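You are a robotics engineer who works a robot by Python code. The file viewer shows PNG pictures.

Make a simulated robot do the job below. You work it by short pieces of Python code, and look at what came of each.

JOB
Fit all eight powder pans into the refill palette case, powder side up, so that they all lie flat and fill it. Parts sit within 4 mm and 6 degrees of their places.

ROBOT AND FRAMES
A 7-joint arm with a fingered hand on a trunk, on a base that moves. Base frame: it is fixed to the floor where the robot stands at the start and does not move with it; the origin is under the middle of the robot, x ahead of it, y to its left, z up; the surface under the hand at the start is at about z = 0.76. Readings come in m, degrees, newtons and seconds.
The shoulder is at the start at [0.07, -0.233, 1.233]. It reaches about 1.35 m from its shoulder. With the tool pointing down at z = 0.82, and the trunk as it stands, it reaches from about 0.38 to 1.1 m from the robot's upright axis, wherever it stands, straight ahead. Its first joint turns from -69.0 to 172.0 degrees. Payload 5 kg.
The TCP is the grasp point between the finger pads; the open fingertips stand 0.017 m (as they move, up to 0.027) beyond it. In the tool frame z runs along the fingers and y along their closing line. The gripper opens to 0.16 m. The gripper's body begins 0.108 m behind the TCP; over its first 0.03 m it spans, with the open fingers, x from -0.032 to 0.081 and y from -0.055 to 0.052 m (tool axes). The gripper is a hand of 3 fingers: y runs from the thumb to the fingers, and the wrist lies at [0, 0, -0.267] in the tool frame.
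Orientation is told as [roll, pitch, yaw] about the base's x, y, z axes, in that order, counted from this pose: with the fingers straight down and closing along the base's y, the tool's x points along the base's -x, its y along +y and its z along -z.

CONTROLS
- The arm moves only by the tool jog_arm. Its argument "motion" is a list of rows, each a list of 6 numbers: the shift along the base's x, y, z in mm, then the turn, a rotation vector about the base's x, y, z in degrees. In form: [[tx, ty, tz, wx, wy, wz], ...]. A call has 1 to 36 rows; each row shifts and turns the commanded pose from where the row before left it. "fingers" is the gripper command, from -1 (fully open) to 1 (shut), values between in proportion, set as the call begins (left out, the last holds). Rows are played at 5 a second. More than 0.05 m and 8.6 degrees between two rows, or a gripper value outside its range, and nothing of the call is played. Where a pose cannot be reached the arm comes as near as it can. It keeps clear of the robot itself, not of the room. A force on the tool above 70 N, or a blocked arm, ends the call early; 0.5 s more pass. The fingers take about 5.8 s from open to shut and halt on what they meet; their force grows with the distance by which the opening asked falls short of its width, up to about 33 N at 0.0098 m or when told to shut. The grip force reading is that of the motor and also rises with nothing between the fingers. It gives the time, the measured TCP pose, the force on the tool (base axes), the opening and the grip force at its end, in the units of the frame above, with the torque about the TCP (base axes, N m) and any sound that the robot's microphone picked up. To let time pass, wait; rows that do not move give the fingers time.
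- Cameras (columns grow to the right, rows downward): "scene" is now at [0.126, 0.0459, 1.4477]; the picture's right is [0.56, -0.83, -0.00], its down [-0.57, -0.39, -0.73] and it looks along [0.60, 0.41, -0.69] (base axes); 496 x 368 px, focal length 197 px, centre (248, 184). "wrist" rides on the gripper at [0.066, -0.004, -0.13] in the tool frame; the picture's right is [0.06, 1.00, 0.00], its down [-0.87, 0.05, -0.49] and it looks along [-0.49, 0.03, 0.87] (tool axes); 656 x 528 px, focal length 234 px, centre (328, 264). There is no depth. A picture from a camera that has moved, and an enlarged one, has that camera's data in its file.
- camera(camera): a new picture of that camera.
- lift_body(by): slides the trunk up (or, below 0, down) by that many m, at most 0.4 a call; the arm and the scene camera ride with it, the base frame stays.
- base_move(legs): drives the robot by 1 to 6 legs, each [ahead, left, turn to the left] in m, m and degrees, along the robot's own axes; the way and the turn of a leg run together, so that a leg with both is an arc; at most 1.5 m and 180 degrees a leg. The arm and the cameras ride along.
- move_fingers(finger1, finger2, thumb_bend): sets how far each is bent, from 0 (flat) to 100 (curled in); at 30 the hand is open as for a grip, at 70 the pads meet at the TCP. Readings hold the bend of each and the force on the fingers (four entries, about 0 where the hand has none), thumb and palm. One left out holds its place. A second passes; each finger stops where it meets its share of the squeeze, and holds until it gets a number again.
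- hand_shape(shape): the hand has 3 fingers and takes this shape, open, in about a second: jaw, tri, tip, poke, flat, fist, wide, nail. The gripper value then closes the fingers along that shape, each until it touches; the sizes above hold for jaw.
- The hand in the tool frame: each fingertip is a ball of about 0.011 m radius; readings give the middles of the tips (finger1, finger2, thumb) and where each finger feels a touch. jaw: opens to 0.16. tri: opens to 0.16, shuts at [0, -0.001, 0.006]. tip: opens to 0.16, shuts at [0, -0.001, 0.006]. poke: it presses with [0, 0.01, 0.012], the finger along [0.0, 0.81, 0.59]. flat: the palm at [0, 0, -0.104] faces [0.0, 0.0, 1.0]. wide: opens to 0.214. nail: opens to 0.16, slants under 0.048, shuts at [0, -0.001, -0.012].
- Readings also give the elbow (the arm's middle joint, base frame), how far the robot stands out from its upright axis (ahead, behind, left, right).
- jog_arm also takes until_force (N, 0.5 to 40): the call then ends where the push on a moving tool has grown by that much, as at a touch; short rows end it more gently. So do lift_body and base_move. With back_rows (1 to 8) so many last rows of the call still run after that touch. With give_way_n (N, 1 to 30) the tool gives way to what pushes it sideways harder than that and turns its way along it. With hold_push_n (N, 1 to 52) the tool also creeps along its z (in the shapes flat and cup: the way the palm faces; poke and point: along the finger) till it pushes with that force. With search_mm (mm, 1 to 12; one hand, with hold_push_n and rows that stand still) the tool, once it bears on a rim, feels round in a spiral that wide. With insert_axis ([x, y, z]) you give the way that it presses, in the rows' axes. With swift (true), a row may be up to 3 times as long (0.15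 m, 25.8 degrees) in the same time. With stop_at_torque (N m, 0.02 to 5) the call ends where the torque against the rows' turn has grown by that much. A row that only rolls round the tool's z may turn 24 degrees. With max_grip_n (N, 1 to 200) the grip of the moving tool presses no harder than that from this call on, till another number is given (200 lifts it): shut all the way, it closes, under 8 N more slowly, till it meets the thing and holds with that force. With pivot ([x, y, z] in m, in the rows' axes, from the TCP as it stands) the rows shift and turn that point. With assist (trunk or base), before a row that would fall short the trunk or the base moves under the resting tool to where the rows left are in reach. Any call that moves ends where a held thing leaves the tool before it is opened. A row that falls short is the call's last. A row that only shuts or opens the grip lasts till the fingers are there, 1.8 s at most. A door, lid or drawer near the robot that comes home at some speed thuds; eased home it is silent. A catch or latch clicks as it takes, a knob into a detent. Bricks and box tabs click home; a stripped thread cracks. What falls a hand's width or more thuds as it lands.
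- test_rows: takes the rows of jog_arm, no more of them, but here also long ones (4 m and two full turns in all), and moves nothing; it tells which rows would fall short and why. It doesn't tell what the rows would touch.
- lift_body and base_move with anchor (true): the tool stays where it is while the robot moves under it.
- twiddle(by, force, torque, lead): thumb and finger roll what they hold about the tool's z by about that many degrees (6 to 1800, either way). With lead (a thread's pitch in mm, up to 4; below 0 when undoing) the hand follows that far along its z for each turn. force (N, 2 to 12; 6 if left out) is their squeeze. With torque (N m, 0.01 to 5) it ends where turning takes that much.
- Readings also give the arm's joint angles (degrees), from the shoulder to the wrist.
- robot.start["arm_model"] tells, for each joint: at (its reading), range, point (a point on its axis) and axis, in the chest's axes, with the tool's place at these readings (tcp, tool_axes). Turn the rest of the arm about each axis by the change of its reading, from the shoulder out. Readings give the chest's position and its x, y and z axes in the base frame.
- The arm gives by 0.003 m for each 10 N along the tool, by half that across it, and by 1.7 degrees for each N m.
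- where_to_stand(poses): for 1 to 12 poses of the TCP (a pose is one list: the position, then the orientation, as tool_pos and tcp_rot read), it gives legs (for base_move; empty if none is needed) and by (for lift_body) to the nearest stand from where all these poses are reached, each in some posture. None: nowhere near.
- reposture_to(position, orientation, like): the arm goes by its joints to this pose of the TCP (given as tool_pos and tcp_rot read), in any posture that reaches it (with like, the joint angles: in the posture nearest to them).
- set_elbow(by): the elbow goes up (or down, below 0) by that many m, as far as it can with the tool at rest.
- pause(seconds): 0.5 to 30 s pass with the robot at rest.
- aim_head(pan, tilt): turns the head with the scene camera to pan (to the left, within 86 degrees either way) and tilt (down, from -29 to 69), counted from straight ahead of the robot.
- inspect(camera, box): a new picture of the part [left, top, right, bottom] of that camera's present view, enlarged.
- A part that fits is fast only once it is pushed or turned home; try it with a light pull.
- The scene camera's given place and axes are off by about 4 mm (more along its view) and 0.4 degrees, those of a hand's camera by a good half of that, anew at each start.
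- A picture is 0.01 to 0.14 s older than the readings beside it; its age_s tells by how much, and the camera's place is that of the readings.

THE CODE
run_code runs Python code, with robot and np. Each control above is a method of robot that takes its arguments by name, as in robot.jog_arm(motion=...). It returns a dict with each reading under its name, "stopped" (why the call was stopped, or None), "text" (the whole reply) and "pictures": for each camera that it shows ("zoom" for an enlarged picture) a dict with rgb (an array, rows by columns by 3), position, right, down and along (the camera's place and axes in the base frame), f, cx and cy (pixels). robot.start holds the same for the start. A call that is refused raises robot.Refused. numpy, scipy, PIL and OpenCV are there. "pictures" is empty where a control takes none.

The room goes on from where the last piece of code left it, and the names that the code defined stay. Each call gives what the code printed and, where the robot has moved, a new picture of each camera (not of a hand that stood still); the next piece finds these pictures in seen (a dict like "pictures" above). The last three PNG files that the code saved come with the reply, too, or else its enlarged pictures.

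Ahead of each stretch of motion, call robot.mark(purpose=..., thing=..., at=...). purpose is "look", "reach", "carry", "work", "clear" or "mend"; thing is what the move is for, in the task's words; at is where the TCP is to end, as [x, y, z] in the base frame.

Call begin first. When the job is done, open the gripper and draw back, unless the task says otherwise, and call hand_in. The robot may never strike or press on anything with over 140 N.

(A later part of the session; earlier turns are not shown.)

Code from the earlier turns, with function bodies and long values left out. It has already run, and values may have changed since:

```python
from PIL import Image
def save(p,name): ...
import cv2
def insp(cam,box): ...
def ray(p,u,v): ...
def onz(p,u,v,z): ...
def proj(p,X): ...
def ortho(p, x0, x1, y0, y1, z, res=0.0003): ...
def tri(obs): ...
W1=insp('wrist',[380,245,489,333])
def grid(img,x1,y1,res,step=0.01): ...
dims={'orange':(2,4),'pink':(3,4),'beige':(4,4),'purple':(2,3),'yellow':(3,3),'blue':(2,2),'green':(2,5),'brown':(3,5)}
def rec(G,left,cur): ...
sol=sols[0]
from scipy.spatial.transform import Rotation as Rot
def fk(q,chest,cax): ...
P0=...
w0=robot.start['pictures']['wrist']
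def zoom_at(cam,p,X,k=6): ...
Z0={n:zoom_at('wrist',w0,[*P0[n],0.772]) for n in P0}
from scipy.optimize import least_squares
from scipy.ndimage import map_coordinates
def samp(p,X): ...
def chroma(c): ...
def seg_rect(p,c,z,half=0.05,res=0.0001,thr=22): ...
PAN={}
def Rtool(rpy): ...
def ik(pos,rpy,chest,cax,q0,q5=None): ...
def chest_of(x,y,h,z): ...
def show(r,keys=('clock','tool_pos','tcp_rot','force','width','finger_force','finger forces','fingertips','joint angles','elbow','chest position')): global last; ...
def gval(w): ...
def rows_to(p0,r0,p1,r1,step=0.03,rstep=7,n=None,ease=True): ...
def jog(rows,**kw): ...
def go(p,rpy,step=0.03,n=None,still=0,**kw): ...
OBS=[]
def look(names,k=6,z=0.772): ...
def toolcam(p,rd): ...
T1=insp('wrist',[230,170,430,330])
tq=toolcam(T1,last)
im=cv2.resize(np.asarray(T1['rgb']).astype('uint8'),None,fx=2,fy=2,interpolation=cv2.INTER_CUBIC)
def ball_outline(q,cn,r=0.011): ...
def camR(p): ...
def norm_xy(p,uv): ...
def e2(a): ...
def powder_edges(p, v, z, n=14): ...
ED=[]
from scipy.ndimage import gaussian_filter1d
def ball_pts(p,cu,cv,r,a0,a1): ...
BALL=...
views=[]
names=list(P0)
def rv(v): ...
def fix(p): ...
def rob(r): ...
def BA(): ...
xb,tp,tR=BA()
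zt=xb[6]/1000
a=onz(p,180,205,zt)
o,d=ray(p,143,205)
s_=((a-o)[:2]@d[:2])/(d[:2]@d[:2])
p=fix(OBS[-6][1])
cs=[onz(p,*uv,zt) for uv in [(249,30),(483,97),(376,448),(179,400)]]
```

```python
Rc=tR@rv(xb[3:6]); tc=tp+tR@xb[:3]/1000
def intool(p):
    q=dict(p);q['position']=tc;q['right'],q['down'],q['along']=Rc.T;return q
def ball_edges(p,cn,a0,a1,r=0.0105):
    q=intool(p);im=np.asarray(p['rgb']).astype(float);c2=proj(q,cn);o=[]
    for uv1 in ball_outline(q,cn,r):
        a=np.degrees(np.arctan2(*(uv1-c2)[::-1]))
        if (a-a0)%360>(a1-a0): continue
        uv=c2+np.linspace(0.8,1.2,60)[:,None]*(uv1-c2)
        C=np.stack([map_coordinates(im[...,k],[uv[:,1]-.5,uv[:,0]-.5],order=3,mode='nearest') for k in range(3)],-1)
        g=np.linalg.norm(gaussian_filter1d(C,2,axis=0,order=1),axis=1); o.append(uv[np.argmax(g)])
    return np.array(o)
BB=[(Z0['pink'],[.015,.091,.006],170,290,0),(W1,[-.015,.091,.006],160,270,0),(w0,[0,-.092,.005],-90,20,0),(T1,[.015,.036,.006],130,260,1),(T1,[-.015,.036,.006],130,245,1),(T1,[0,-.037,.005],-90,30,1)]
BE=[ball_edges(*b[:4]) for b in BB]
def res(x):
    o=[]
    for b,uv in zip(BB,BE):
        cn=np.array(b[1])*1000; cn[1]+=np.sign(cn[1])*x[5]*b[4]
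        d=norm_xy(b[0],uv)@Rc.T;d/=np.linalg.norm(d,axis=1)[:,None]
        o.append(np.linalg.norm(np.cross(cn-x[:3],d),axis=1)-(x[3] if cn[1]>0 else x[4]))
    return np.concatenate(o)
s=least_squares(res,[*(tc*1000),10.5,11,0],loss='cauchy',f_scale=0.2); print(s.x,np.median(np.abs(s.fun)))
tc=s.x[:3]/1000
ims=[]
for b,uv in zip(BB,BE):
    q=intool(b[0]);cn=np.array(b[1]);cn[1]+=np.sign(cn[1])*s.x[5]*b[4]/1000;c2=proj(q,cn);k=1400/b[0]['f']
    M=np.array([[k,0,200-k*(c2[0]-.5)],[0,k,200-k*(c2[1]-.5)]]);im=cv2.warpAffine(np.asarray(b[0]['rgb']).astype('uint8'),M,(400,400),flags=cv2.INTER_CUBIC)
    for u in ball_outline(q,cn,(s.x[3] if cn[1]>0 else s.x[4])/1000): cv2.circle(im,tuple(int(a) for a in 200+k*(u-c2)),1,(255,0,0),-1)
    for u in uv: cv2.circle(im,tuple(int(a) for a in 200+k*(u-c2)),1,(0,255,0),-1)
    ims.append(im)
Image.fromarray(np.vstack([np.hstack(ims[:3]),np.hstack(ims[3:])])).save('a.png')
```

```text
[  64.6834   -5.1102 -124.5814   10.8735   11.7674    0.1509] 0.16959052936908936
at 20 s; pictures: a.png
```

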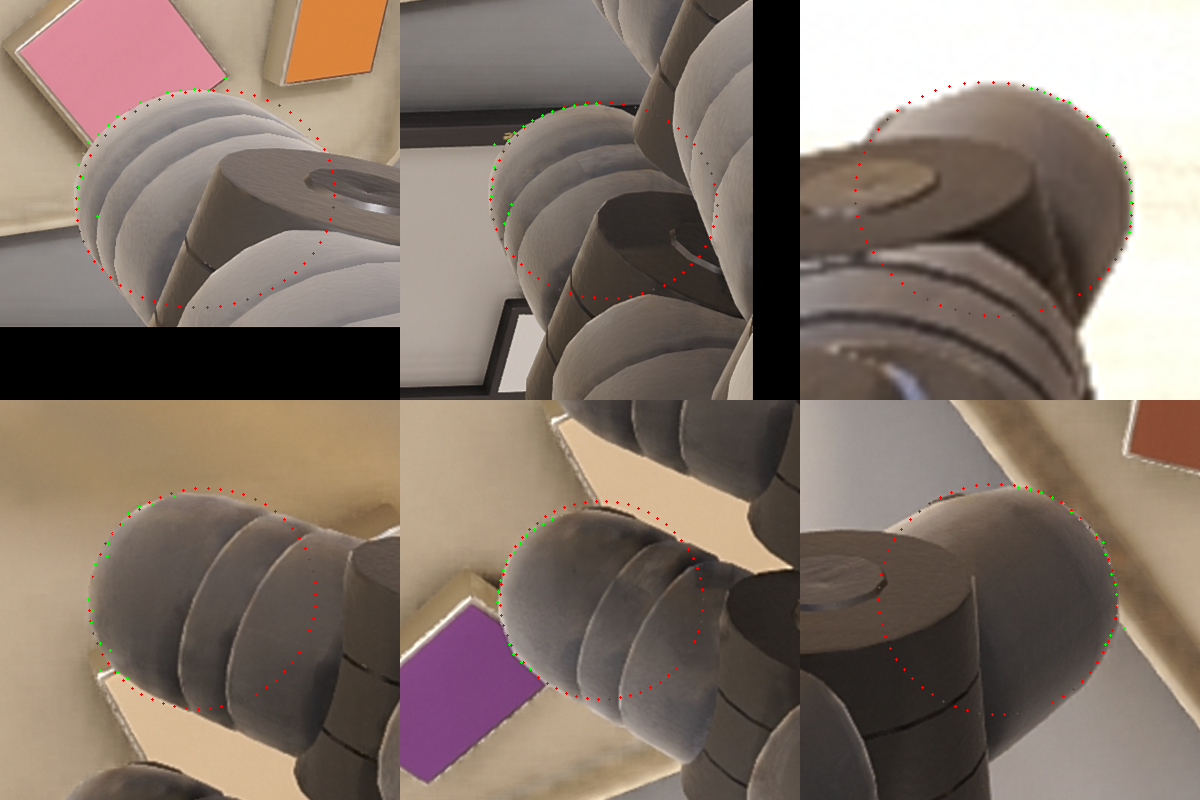

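```python
xb[:3]=tR.T@(tc-tp)*1000
UU,INS=xb[7],xb[8]
PW={n:a.copy() for n,a in zip(names,xb[10:34].reshape(8,3))}
def world(p,rd=None):
    # camera placed by the tool reading + calibrated mount; orientation = mean of both readings
    rd=rd or last
    Ra=Rtool(rd['tcp_rot']);Rb=camR(p)@tR.T
    R=Rot.from_matrix([Ra,Rb]).mean().as_matrix()
    q=dict(p);q['position']=np.array(rd['tool_pos'])+R@tc;q['right'],q['down'],q['along']=(R@Rc).T;return q
def zoom_pts(X,w=None,m=1.08):
    w=w or world(robot.camera(camera='wrist')['pictures']['wrist'])
    uv=proj(w,X);a,b=uv.min(0),uv.max(0);k=max(1,min(6,656/(b-a)[0]/m,528/(b-a)[1]/m));u,v=(a+b)/2;W,H=656/k,528/k
    u=np.clip(u,W/2,656-W/2);v=np.clip(v,H/2,528-H/2)
    return world(insp('wrist',[float(u-W/2),float(v-H/2),float(u+W/2),float(v+H/2)]))
def corners(n,a,z,grow=0):
    L,W=np.array(dims[n][::-1])*UU-1.5+2*grow
    return np.array([[*(a[:2]+e2(a[2])*L/2*i+e2(a[2]+90)*W/2*j),z] for i,j in((1,1),(-1,1),(-1,-1),(1,-1))])/1000
def meas_pan(n,a,z,tilt=False,zfix=False,quiet=False):
    a=np.array(a[:3],float);p=zoom_pts(corners(n,a,z,5));LW=np.array(dims[n][::-1])*UU-INS
    v=seg_rect(p,a[:2]/1000,z/1000,thr=14 if n=='beige' else 22)
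    per=90 if dims[n][0]==dims[n][1] else 180
    v[2]=a[2]+(v[2]-a[2]+per/2)%per-per/2
    if np.abs(v[3:]/LW-1).max()>0.08: v=np.array([*a,*LW])
    x=np.array([*v[:3],z,0,0]);zz=z
    for it in range(2):
        ry,ids=powder_edges(p,v,zz/1000,n=24);d=ry@camR(p).T;t=p['position']*1000
        def res(x):
            R=rv([0,0,x[2]])@rv([x[4],x[5],0]);o=R.T@(t-[x[0],x[1],x[3]]);dl=d@R
            X=(o-dl*o[2]/dl[:,2:])[:,:2]
            return np.concatenate([rob(((X*e2(90*ids).T).sum(1)-LW[ids%2]/2)/0.1),x[4:]/(5 if tilt else 0.01),[(x[3]-z)/(0.01 if zfix else 10)]])
        s=least_squares(res,x);x=s.x;v=np.array([*x[:3],*LW]);zz=x[3]
    rel=rv([0,0,-last['tcp_rot'][2]])@(x[[0,1,3]]-np.array(last['tool_pos'])*1000)
    if not quiet: print(n,'x,y,ang,z,tilts',x.round(2),'rel tool',rel.round(2),'dyaw',round(x[2]-last['tcp_rot'][2],2),'n',np.bincount(ids),'res',np.median(np.abs(s.fun)).round(2))
    return x,p
for n in ['brown','green','yellow','blue','orange','pink']: x,p=meas_pan(n,PW[n],771)
x,p=meas_pan('brown',PW['brown'],771,quiet=True)
tgt=np.array([x[0],x[1],x[3]+11])/1000
robot.mark(purpose='reach',thing='brown powder pan',at=[float(a) for a in tgt])
r=go(tgt+[0,0,0.0005],[0,0,x[2]],n=9,still=1)
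x,p=meas_pan('brown',x,x[3]); save(p,'a.png')
```

```text
brown x,y,ang,z,tilts [624.71 329.24 -31.54 770.77  -0.     0.  ] rel tool [-11.05 -10.26 -77.63] dyaw -11.54 n [24 24 24 24] res 0.29
green x,y,ang,z,tilts [605.63 436.34 -43.32 770.36  -0.    -0.  ] rel tool [-65.61  83.86 -78.04] dyaw -23.32 n [24 24 24 19] res 0.12
yellow x,y,ang,z,tilts [613.22 504.58 -77.88 770.18  -0.    -0.  ] rel tool [-81.81 150.58 -78.22] dyaw -57.88 n [24 24 24 24] res 0.14
blue x,y,ang,z,tilts [567.4  485.64  16.18 769.39  -0.     0.  ] rel tool [-118.39  117.11  -79.01] dyaw 36.18 n [24 24 24 24] res 0.16
orange x,y,ang,z,tilts [669.53 535.31  12.18 769.42   0.     0.  ] rel tool [-39.41 198.72 -78.98] dyaw 32.18 n [24 24 24 24] res 0.25
pink x,y,ang,z,tilts [693.36 480.67  50.59 770.06  -0.     0.01] rel tool [  1.67 155.52 -78.34] dyaw 70.59 n [22 24 24 23] res 0.58
stopped: None | clock 22.4 | tool_pos [0.6262, 0.3281, 0.7823] | tcp_rot [0.0, 0.0, -31.5] | force [-0.2, 0.5, 0.4] | width 0.0513 | finger_force 0.0 | finger forces [0.3, 0.4, 0.1, 0.0, 0.1, 0.1] | fingertips [[0.0153, 0.0349, 0.006], [-0.0151, 0.0349, 0.0056], [-0.0001, -0.037, 0.005]] | joint angles [5.9, 3.2, -25.3, 102.3, 18.2, -107.0, -38.7] | elbow [0.2113, 0.0394, 0.9386] | chest position [0.0043, 0.2481, 1.4958]
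brown x,y,ang,z,tilts [857.89 187.14 -31.41 771.73  -0.     0.  ] rel tool [271.19   0.87 -10.57] dyaw 0.09 n [ 0 23  0 16] res 0.16
at 22 s; pictures: scene, wrist, a.png
```

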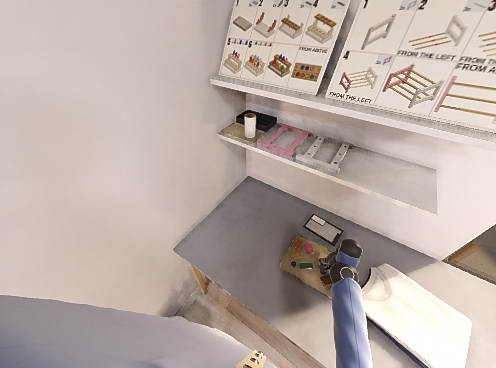

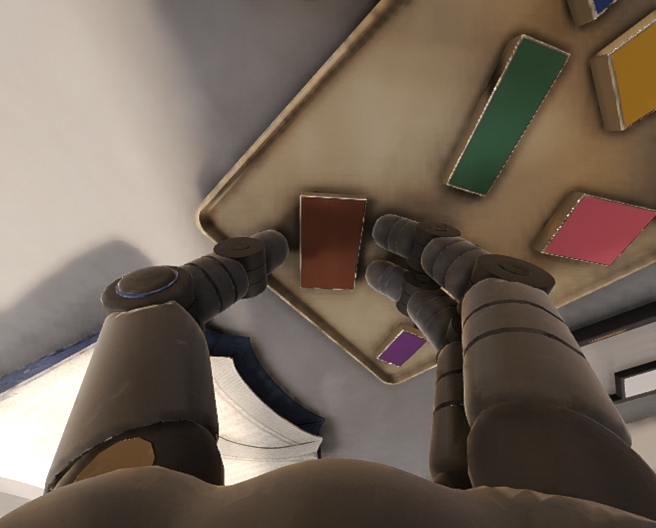

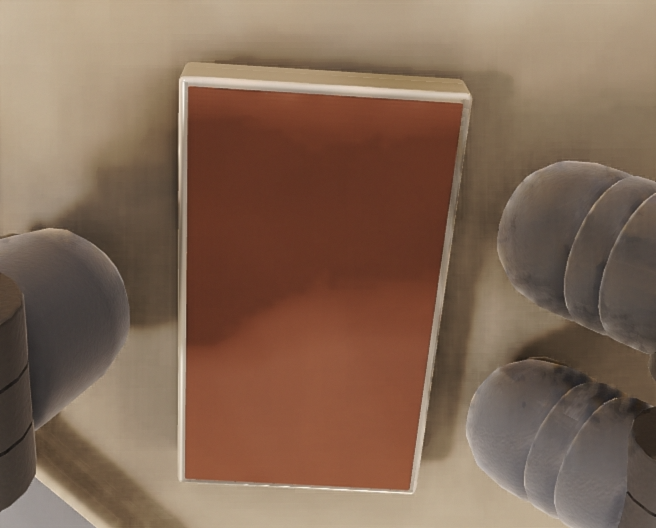

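```python
def powder_edges(p,v,z,n=24,rng=1.2,R=None):
    out=[];ids=[]
    R=rv([0,0,v[2]]) if R is None else R
    c0=np.array([v[0],v[1],z*1000])
    ref=np.nanmedian(chroma(samp(p,(c0+np.array([[i,j,0] for i in range(-6,7,2) for j in range(-6,7,2)])@R.T)/1000)),0)
    for k in range(4):
        nr=np.r_[e2(90*k),0];tg=np.r_[e2(90*k+90),0];h=v[3+k%2]/2;l=v[4-k%2]/2
        s=np.linspace(-l+rng+.5,l-rng-.5,n)[:,None,None];d=np.arange(-rng-.5,rng,0.025)
        X=(c0+(tg*s+nr*(h+d[None,:,None]))@R.T)/1000
        C=samp(p,X)
        for i in range(n):
            if np.isnan(C[i]).any(): continue
            if np.linalg.norm(chroma(C[i,:20].mean(0))-ref)>0.06: continue
            dd=np.linalg.norm(C[i,20:]-C[i,:-20],axis=1)/(np.linalg.norm(C[i,:-20],axis=1)+5)
            j=np.argmax(dd>0.11)
            if j<1: continue
            t=(0.11-dd[j-1])/(dd[j]-dd[j-1])
            out.append(norm_xy(p,proj(p,X[i,j+19]*(1-t)+X[i,j+20]*t)));ids.append(k)
    return np.array(out),np.array(ids)
def meas_pan(n,a,z,tilt=False,zfix=False,quiet=False,p=None):
    a=np.array(a[:3],float);p=p or zoom_pts(corners(n,a,z,5));LW=np.array(dims[n][::-1])*UU-INS
    x=np.array([*a,z,0,0]);x00=x.copy()
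    for rng in (4,1.5,0.7):
        ry,ids=powder_edges(p,np.array([*x[:3],*LW]),x[3]/1000,rng=rng,R=rv([0,0,x[2]])@rv([x[4],x[5],0]));d=ry@camR(p).T;t=p['position']*1000
        def res(x):
            R=rv([0,0,x[2]])@rv([x[4],x[5],0]);o=R.T@(t-[x[0],x[1],x[3]]);dl=d@R
            X=(o-dl*o[2]/dl[:,2:])[:,:2]
            return np.concatenate([rob(((X*e2(90*ids).T).sum(1)-LW[ids%2]/2)/(0.15*rng)),x[4:]/(5 if tilt else 0.01),[(x[3]-z)/(0.01 if zfix else 5)],(x[:3]-x00[:3])/10])
        s=least_squares(res,x);x=s.x
    rel=rv([0,0,-last['tcp_rot'][2]])@(x[[0,1,3]]-np.array(last['tool_pos'])*1000)
    if not quiet: print(n,'x,y,ang,z,tilts',x.round(2),'rel tool',rel.round(2),'dyaw',round(x[2]-last['tcp_rot'][2],2),'n',np.bincount(ids),'res',np.median(np.abs(s.fun)).round(2))
    return x,p
x,p=meas_pan('brown',PW['brown'],771); x,p=meas_pan('brown',x,x[3],tilt=True)
for n in ('green','pink'): meas_pan(n,PW[n],771)
def overlay(p,polys,k=2):
    im=cv2.resize(np.asarray(p['rgb']).astype('uint8'),None,fx=k,fy=k,interpolation=cv2.INTER_CUBIC)
    for P,col in polys:
        uv=proj(p,P)*k-.5
        for i in range(len(uv)):
            for t in np.linspace(0,1,12): cv2.circle(im,tuple(int(round(a)) for a in uv[i]*t+uv[i-1]*(1-t)),1,col,-1)
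    return im
Image.fromarray(overlay(p,[(corners('brown',x,x[3]),(0,255,0)),(corners('brown',x,x[3]-8),(255,0,0))])).save('a.png')
xg,pg=meas_pan('green',PW['green'],771,quiet=True)
Image.fromarray(overlay(pg,[(corners('green',xg,xg[3]),(0,255,0)),(corners('green',xg,xg[3]-8),(255,0,0))])).save('b.png')
```

```text
brown x,y,ang,z,tilts [626.47 328.49 -31.46 771.65   0.    -0.  ] rel tool [  0.03   0.48 -10.65] dyaw 0.04 n [24 24 24 24] res 0.17
brown x,y,ang,z,tilts [626.47 328.5  -31.47 771.65   0.01   0.02] rel tool [  0.02   0.49 -10.65] dyaw 0.03 n [24 24 24 24] res 0.18
green x,y,ang,z,tilts [607.19 435.59 -43.29 771.91   0.     0.  ] rel tool [-72.37  81.71 -10.39] dyaw -11.79 n [24 24 24 24] res 0.13
pink x,y,ang,z,tilts [694.22 479.49  50.56 772.85   0.    -0.  ] rel tool [-21.11 164.62  -9.45] dyaw 82.06 n [23 23 24 24] res 0.24
at 22 s; pictures: a.png, b.png
```

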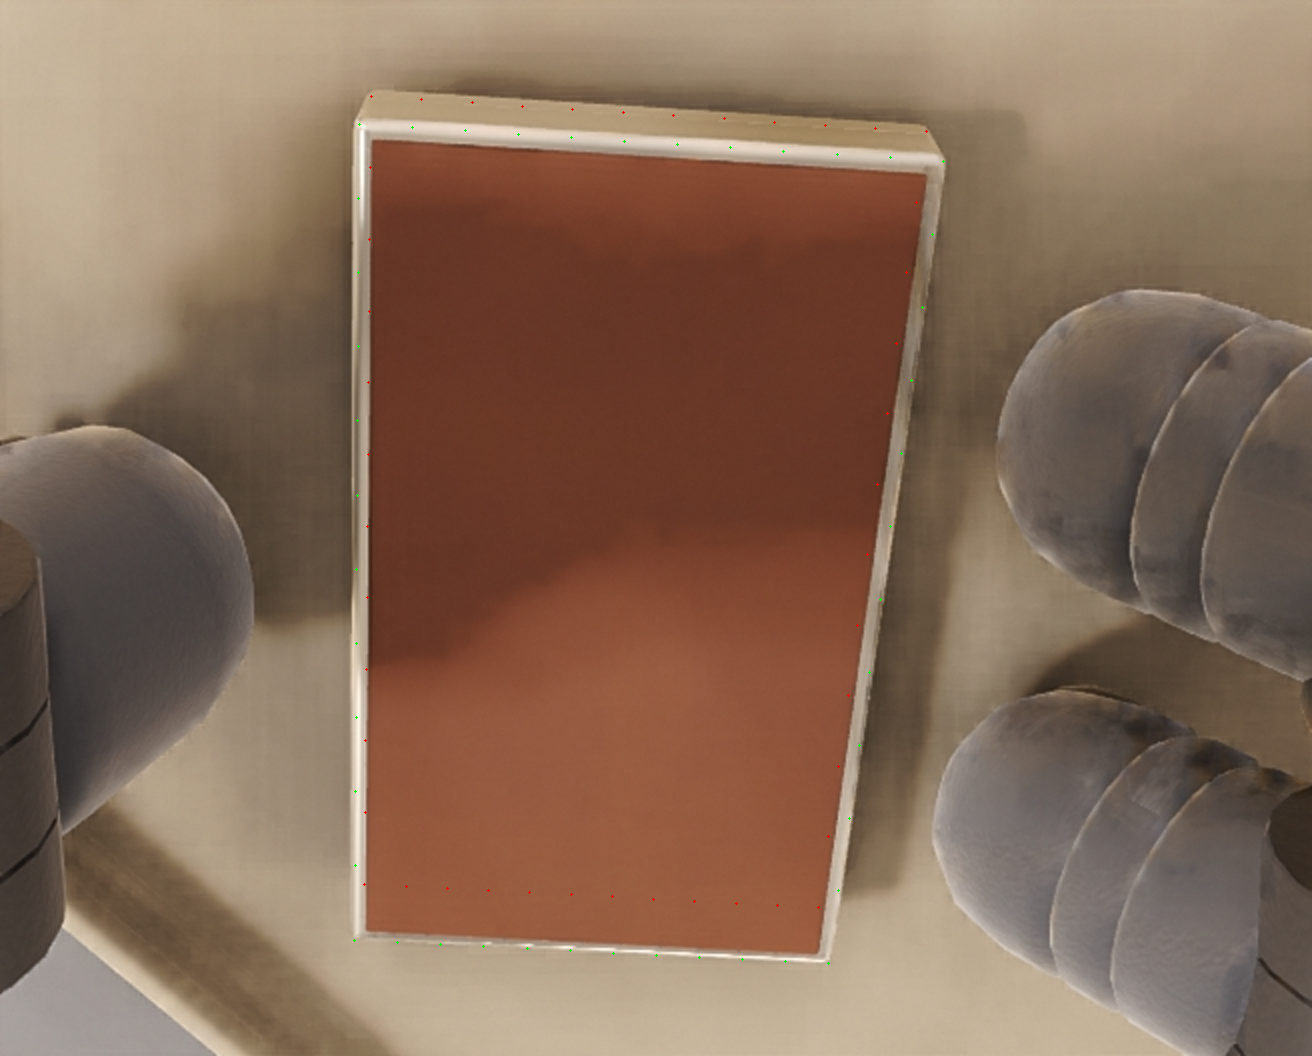

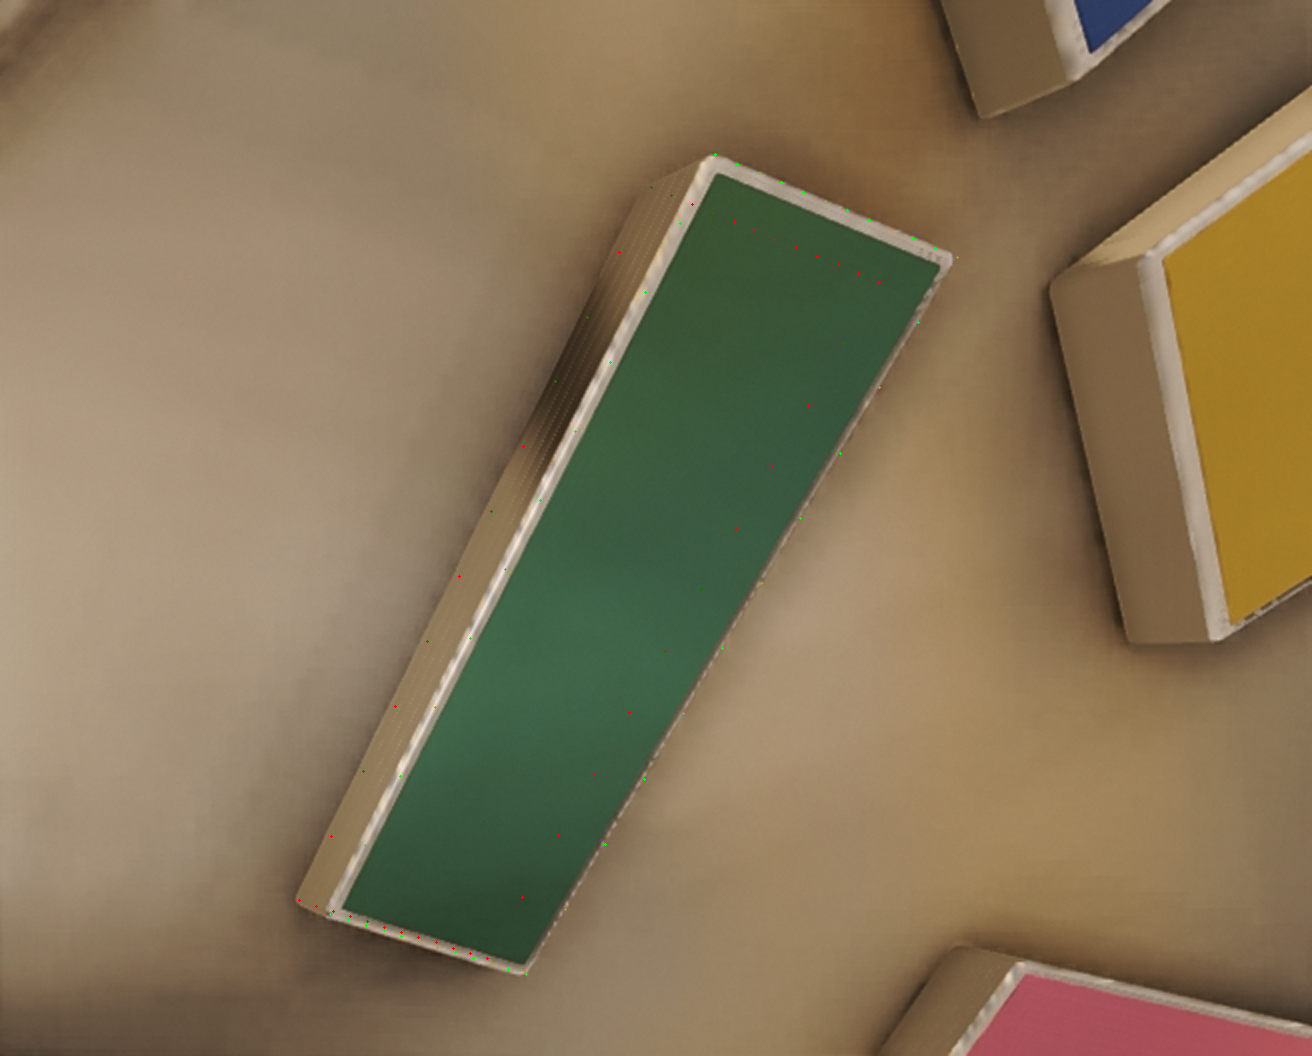

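```python
r=jog([[0,0,0.9,0,0,0]]+[[0]*6]*5,fingers=1,max_grip_n=6)
x,p=meas_pan('brown',x,x[3],tilt=True); save(p,'a.png'); print(r['text'])
```

```text
stopped: None | clock 24.8 | tool_pos [0.626, 0.3281, 0.7825] | tcp_rot [-0.1, 0.0, -31.5] | force [0.4, -0.8, 1.6] | width 0.0339 | finger_force 4.9 | finger forces [1.7, 1.7, 0.0, 0.1, 4.1, 0.0] | fingertips [[0.0143, 0.0285, 0.0068], [-0.0148, 0.0282, 0.0055], [0.0005, -0.0276, 0.0054]] | joint angles [5.9, 3.3, -25.4, 102.3, 18.2, -107.1, -38.6] | elbow [0.2113, 0.0394, 0.9386] | chest position [0.0042, 0.2481, 1.4958]
brown x,y,ang,z,tilts [626.32 327.93 -31.46 771.21   0.06  -0.36] rel tool [  0.36   0.02 -11.29] dyaw 0.04 n [24 24 24 20] res 0.23
clock: 24.8
tool_pos: [0.626, 0.3281, 0.7825]
tcp_rot: [-0.1, 0.0, -31.5]
force: [0.4, -0.8, 1.6]
mean force: [-0.08, -0.23, 1.76]
wrist_torque: [-0.03, 0.02, -0.01]
width: 0.0339
finger_force: 4.9
shape: jaw
bend: [62.0, 62.0, 62.0]
finger forces: [1.7, 1.7, 0.0, 0.1, 4.1, 0.0]
fingertips: [[0.0143, 0.0285, 0.0068], [-0.0148, 0.0282, 0.0055], [0.0005, -0.0276, 0.0054]]
touch: [[0.0144, 0.0196, 0.0098], [-0.014, 0.0191, 0.0102], [0.0003, -0.0198, 0.0102]]
joint angles: [5.9, 3.3, -25.4, 102.3, 18.2, -107.1, -38.6]
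elbow: [0.2113, 0.0394, 0.9386]
joints allow a turn about the tool's z of: [240.0, -110.0]
trunk travel left (down, up): [-0.887, 0.053]
robot x, y, heading: [0.0009, 0.2518, 12.0]
stands out: [0.701, 0.28, 0.28, 0.33]
chest position: [0.0042, 0.2481, 1.4958]
chest axes: [[0.9772, 0.2123, -0.0026], [-0.2123, 0.9772, 0.002], [0.0029, -0.0015, 1.0]]
head pan, tilt: [34.3, 43.2]
at 25 s; pictures: scene, wrist, a.png
```

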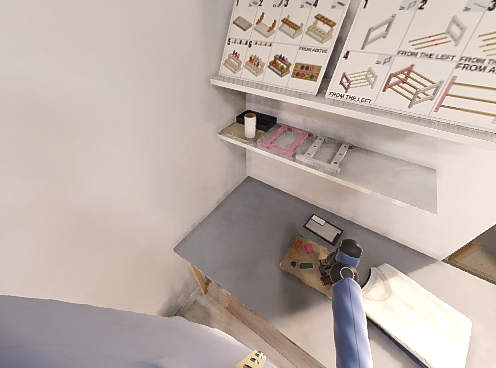

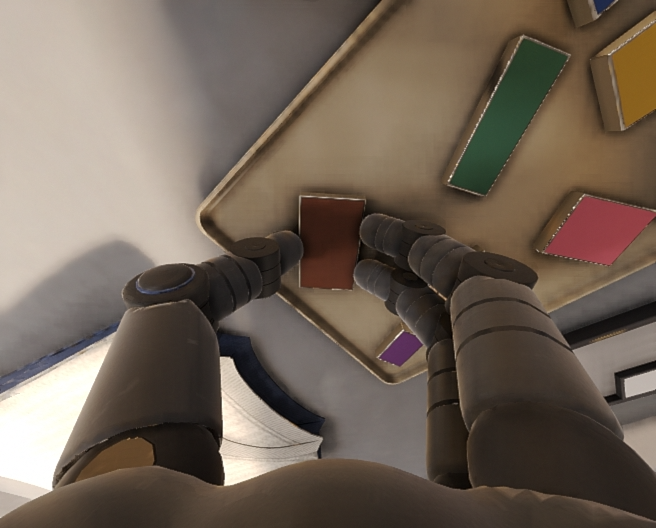

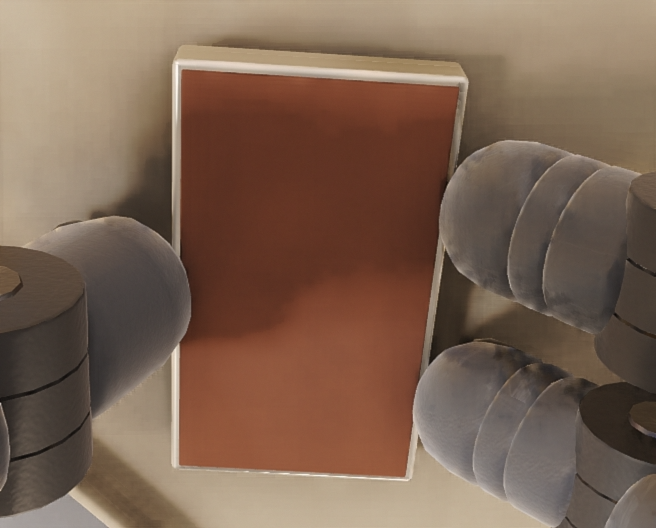

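```python
CASE=np.array([795.4,576,5.3,769.5])
def cpt(r,c,dz=0,C=None):
    C=CASE if C is None else C
    return np.r_[C[:2]+e2(C[2])*r+e2(C[2]-90)*c,C[3]+dz]
def slot(n,C=None):
    r,c,h,w=sol[n];return cpt((r+h/2)*UU,(c+w/2)*UU,0,C)
robot.mark(purpose='carry',thing='brown powder pan',at=[*(slot('brown')[:2]/1000).tolist(),0.787])
r=jog([[0,0,d,0,0,0] for d in (3,6,8,8,5)])
x,p=meas_pan('brown',x,x[3]+29,tilt=True); save(p,'a.png')
```

```text
stopped: stopped in row 4: the held thing left the tool; the commanded pose is now the measured one | clock 25.8 | tool_pos [0.6258, 0.3293, 0.8018] | tcp_rot [0.0, -0.1, -31.5] | force [0.2, 0.2, 0.1] | width 0.0227 | finger_force 0.2 | finger forces [0.0, 0.0, 0.0, 0.1, 0.0, 0.1] | fingertips [[0.0144, 0.0217, 0.0056], [-0.0151, 0.0217, 0.0053], [0.0004, -0.0224, 0.0043]] | joint angles [6.5, 3.6, -25.7, 104.1, 17.9, -109.2, -37.9] | elbow [0.2188, 0.0393, 0.9413] | chest position [0.0043, 0.2481, 1.4958]
brown x,y,ang,z,tilts [627.64 328.85 -31.48 780.47 -18.08  -0.48] rel tool [  1.81   0.58 -21.33] dyaw 0.02 n [ 0 11  0 10] res 0.24
at 26 s; pictures: scene, wrist, a.png
```

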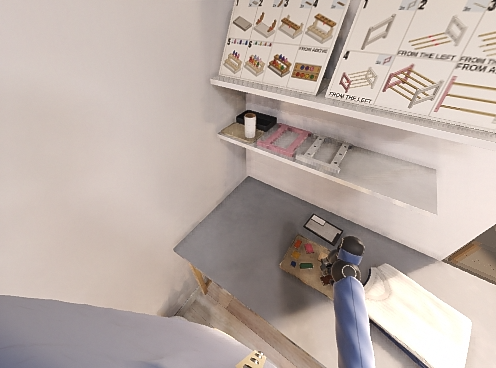

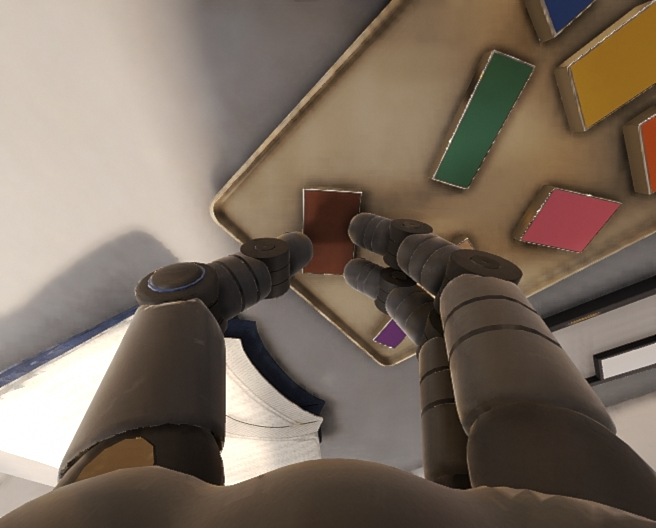

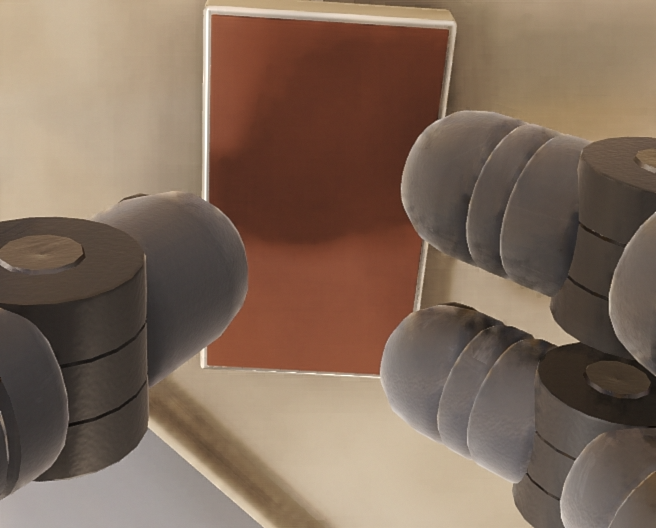

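```python
x,p=meas_pan('brown',PW['brown'],771); meas_pan('green',PW['green'],771)
robot.mark(purpose='mend',thing='brown powder pan',at=[x[0]/1000,x[1]/1000,0.78])
r=robot.hand_shape(shape='nail'); show(r)
r=jog([[0]*6]*18,fingers=gval(0.046))
T2=insp('wrist',[200,170,460,380]); save(T2,'a.png')
save(zoom_at('scene',seen['scene'],np.array(last['tool_pos'])),'b.png')
```

```text
brown x,y,ang,z,tilts [626.27 329.21 -31.4  771.24   0.     0.  ] rel tool [  0.45   0.17 -30.56] dyaw 0.1 n [14  8 24 11] res 0.22
green x,y,ang,z,tilts [607.09 436.55 -43.22 771.32   0.    -0.  ] rel tool [-71.99  81.67 -30.48] dyaw -11.72 n [24 24 24 24] res 0.11
stopped: None | clock 27.2 | tool_pos [0.6258, 0.3293, 0.8015] | tcp_rot [0.0, 0.0, -31.5] | force [-0.4, -1.3, -0.1] | width 0.1593 | finger_force 0.1 | finger forces [0.1, 0.0, 0.0, 0.1, 0.1, 0.1] | fingertips [[0.0151, 0.0859, 0.0077], [-0.0152, 0.0851, 0.0082], [0.0002, -0.0868, 0.0069]] | joint angles [6.5, 3.6, -25.6, 104.1, 17.9, -109.2, -38.0] | elbow [0.2148, 0.0407, 0.9449] | chest position [0.0044, 0.2481, 1.4957]
stopped: None | clock 33.0 | tool_pos [0.6258, 0.3293, 0.8015] | tcp_rot [0.0, 0.0, -31.5] | force [-0.1, 0.0, 0.1] | width 0.0479 | finger_force 0.1 | finger forces [0.0, 0.1, 0.0, 0.1, 0.0, 0.0] | fingertips [[0.015, 0.0332, -0.0119], [-0.015, 0.0337, -0.0123], [-0.0002, -0.0357, -0.0135]] | joint angles [6.5, 3.6, -25.6, 104.1, 17.9, -109.2, -38.0] | elbow [0.2148, 0.0407, 0.9449] | chest position [0.0044, 0.2481, 1.4957]
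at 33 s; pictures: scene, wrist, a.png, b.png
```

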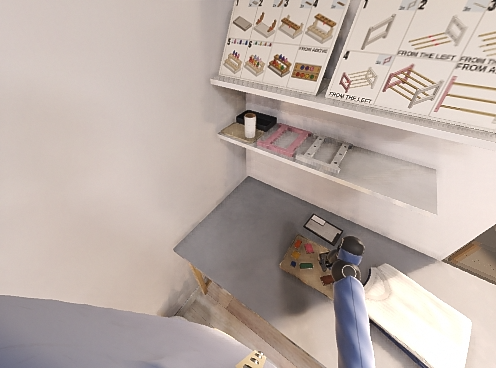

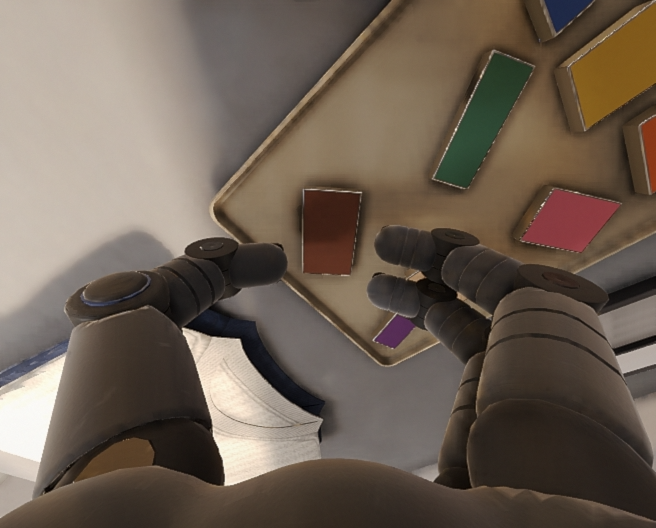

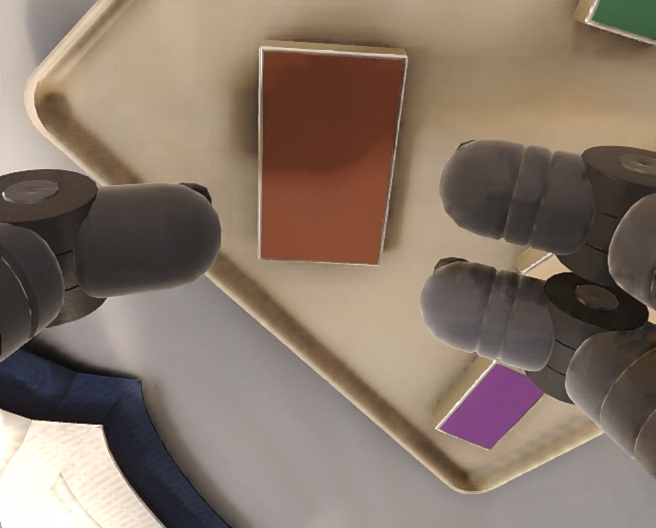

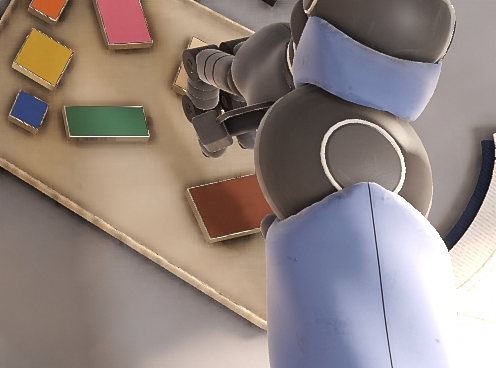

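```python
N1=insp('wrist',[345,220,454,308]); N2=insp('wrist',[205,215,314,303])
def bright(p,k=2,g=0.55):
    im=(255*(np.asarray(p['rgb'])/255.)**g).astype('uint8'); return cv2.resize(im,None,fx=k,fy=k,interpolation=cv2.INTER_CUBIC)
Image.fromarray(bright(N1)).save('a.png'); Image.fromarray(bright(N2)).save('b.png')
```

```text
at 33 s; pictures: a.png, b.png
```

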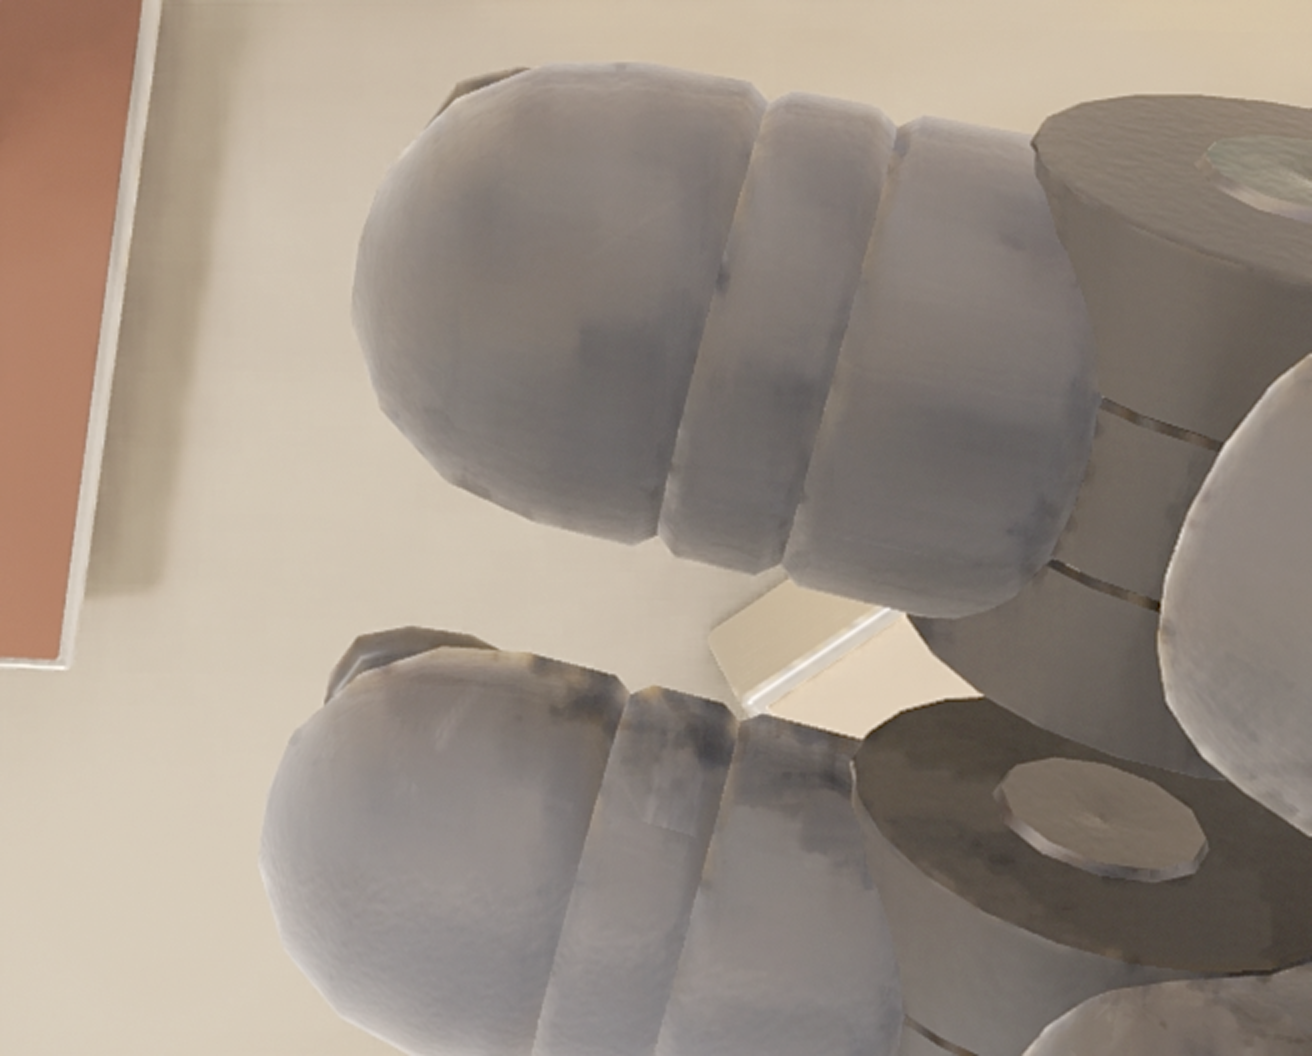

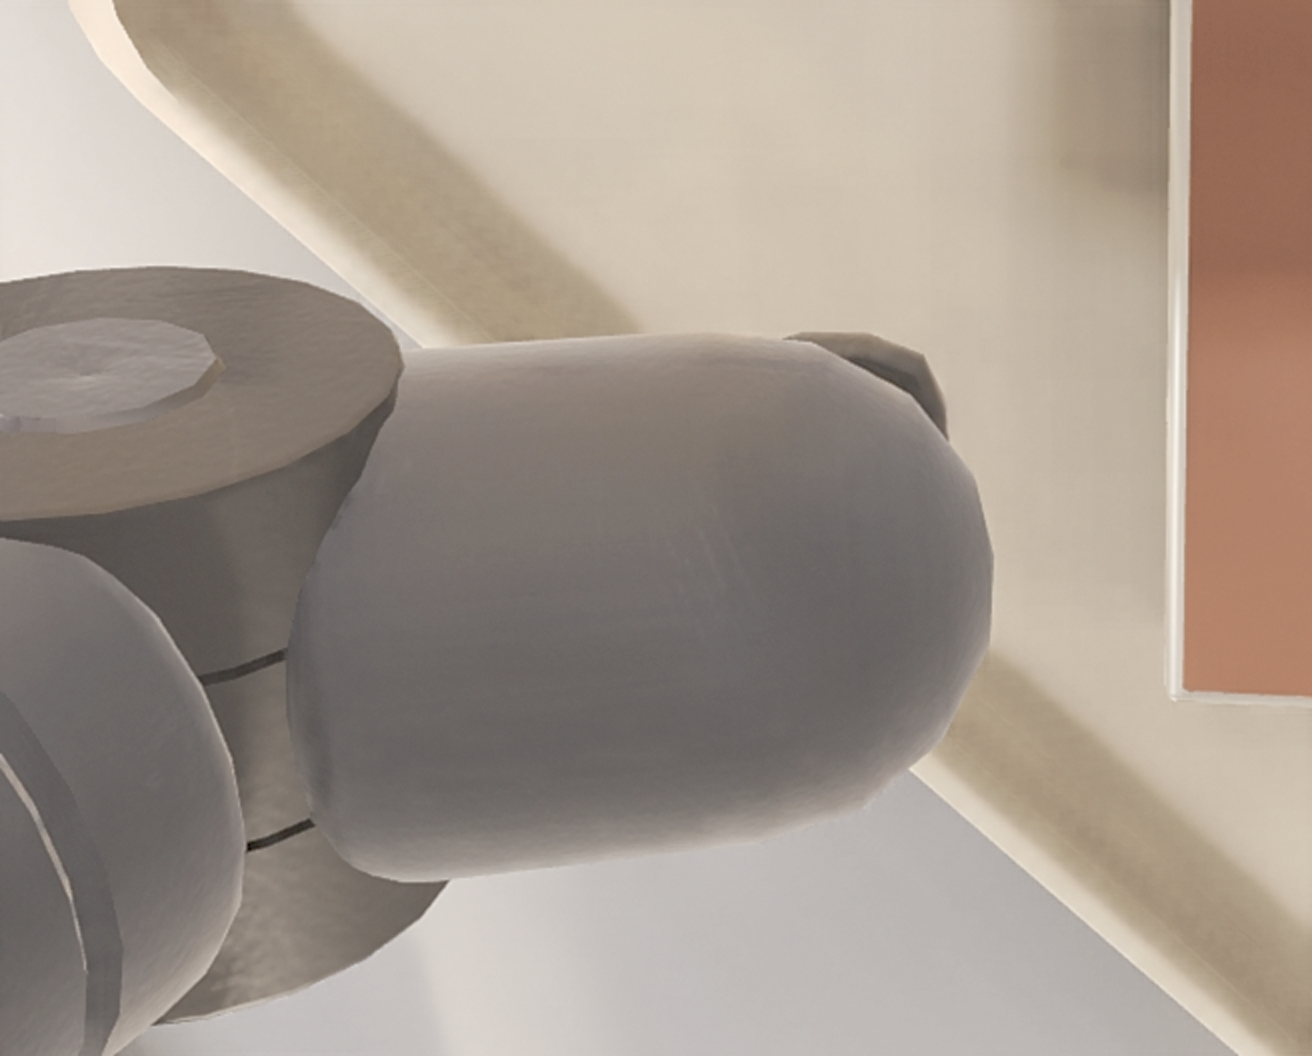

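```python
def fit_ball(p,cn,r,a0,a1):
    cn=np.array(cn,float)
    for it in range(2):
        uv=ball_edges(p,cn,a0,a1,r);d=norm_xy(p,uv)@Rc.T;d/=np.linalg.norm(d,axis=1)[:,None]
        s=least_squares(lambda y:np.linalg.norm(np.cross(np.r_[cn[0]*1000,y]-tc*1000,d),axis=1)-r*1000,cn[1:]*1000,loss='cauchy',f_scale=0.2);cn[1:]=s.x/1000
    return cn
b1=fit_ball(N1,[.015,.034,-.012],.0109,110,270);b2=fit_ball(N1,[-.015,.034,-.012],.0109,120,215);b3=fit_ball(N2,[0,-.0355,-.0135],.0118,-30,70)
print(b1,b2,b3)
q1=intool(N1);q2=dict(q1);q1['position']=tc-b1;q2['position']=tc-b2
print(tri([(q1,458/2,83/2),(q2,356/2,635/2)]),tri([(q1,515/2,69/2),(q2,414/2,626/2)]))
q3=intool(N2);q3['position']=tc-b3
for z in (0.009,0.011,0.013): print(onz(q3,925/2,353/2,z),onz(q3,946/2,405/2,z),onz(q2,329/2,678/2,z))
```

```text
[ 0.015   0.0343 -0.0113] [-0.015   0.0344 -0.0115] [ 0.     -0.0351 -0.0127]
(array([ 0.0057, -0.0057,  0.01  ]), [np.float64(3.246023703134463e-05), np.float64(3.246023703134695e-05)]) (array([ 0.0066, -0.0031,  0.0097]), [np.float64(0.0001505866244525484), np.float64(0.00015058662445256455)])
[0.0075 0.0076 0.009 ] [0.0049 0.0085 0.009 ] [ 0.0036 -0.007   0.009 ]
[0.0066 0.0072 0.011 ] [0.0039 0.0082 0.011 ] [ 0.0024 -0.0065  0.011 ]
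[0.0056 0.0069 0.013 ] [0.0029 0.0078 0.013 ] [ 0.0011 -0.0059  0.013 ]
at 33 s; pictures: none, as the robot has not moved
```

```python
tgt=np.array([x[0],x[1],x[3]-3.2])/1000
r=go(tgt,[0,0,x[2]],n=6,still=1)
x,p=meas_pan('brown',x,x[3])
dz=x[3]-3.2-last['tool_pos'][2]*1000
r=jog([[0,0,dz,0,0,0]]+[[0]*6]*5,fingers=1,max_grip_n=6)
x,p=meas_pan('brown',x,x[3],tilt=True); Image.fromarray(bright(p)).save('a.png'); print(r.get('touch'),r.get('mean force'))
```

```text
stopped: None | clock 34.6 | tool_pos [0.6258, 0.3291, 0.7677] | tcp_rot [-0.1, 0.0, -31.5] | force [-0.4, 0.2, 1.2] | width 0.0479 | finger_force 0.1 | finger forces [0.0, 0.0, 0.1, 0.1, 0.0, 0.0] | fingertips [[0.015, 0.0332, -0.0119], [-0.015, 0.0337, -0.0123], [-0.0002, -0.0357, -0.0135]] | joint angles [5.4, 2.8, -24.8, 101.1, 17.7, -105.5, -38.8] | elbow [0.2055, 0.0453, 0.9404] | chest position [0.0042, 0.2481, 1.4957]
brown x,y,ang,z,tilts [626.02 329.04 -31.49 770.74  -0.    -0.  ] rel tool [0.22 0.06 3.04] dyaw 0.01 n [24 24 24 24] res 0.23
stopped: None | clock 37.3 | tool_pos [0.6259, 0.3286, 0.7688] | tcp_rot [-0.1, 0.0, -31.5] | force [0.4, -0.2, 3.8] | width 0.0299 | finger_force 5.7 | finger forces [3.8, 2.4, 0.1, 0.0, 5.8, 0.1] | fingertips [[0.0147, 0.0249, -0.012], [-0.0154, 0.0256, -0.0121], [-0.0001, -0.029, -0.0149]] | joint angles [5.4, 2.8, -24.8, 101.1, 17.7, -105.5, -38.8] | elbow [0.2055, 0.0453, 0.9404] | chest position [0.0041, 0.2481, 1.4958]
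brown x,y,ang,z,tilts [625.54 327.47 -31.34 771.3   -0.02  -0.26] rel tool [ 0.28 -1.15  2.5 ] dyaw 0.16 n [24 16 24 20] res 0.22
[[0.015, 0.0176, -0.0025], [-0.016, 0.0181, -0.0023], [0.0012, -0.0199, -0.0021]] [-0.02, 0.09, 1.57]
at 37 s; pictures: scene, wrist, a.png
```

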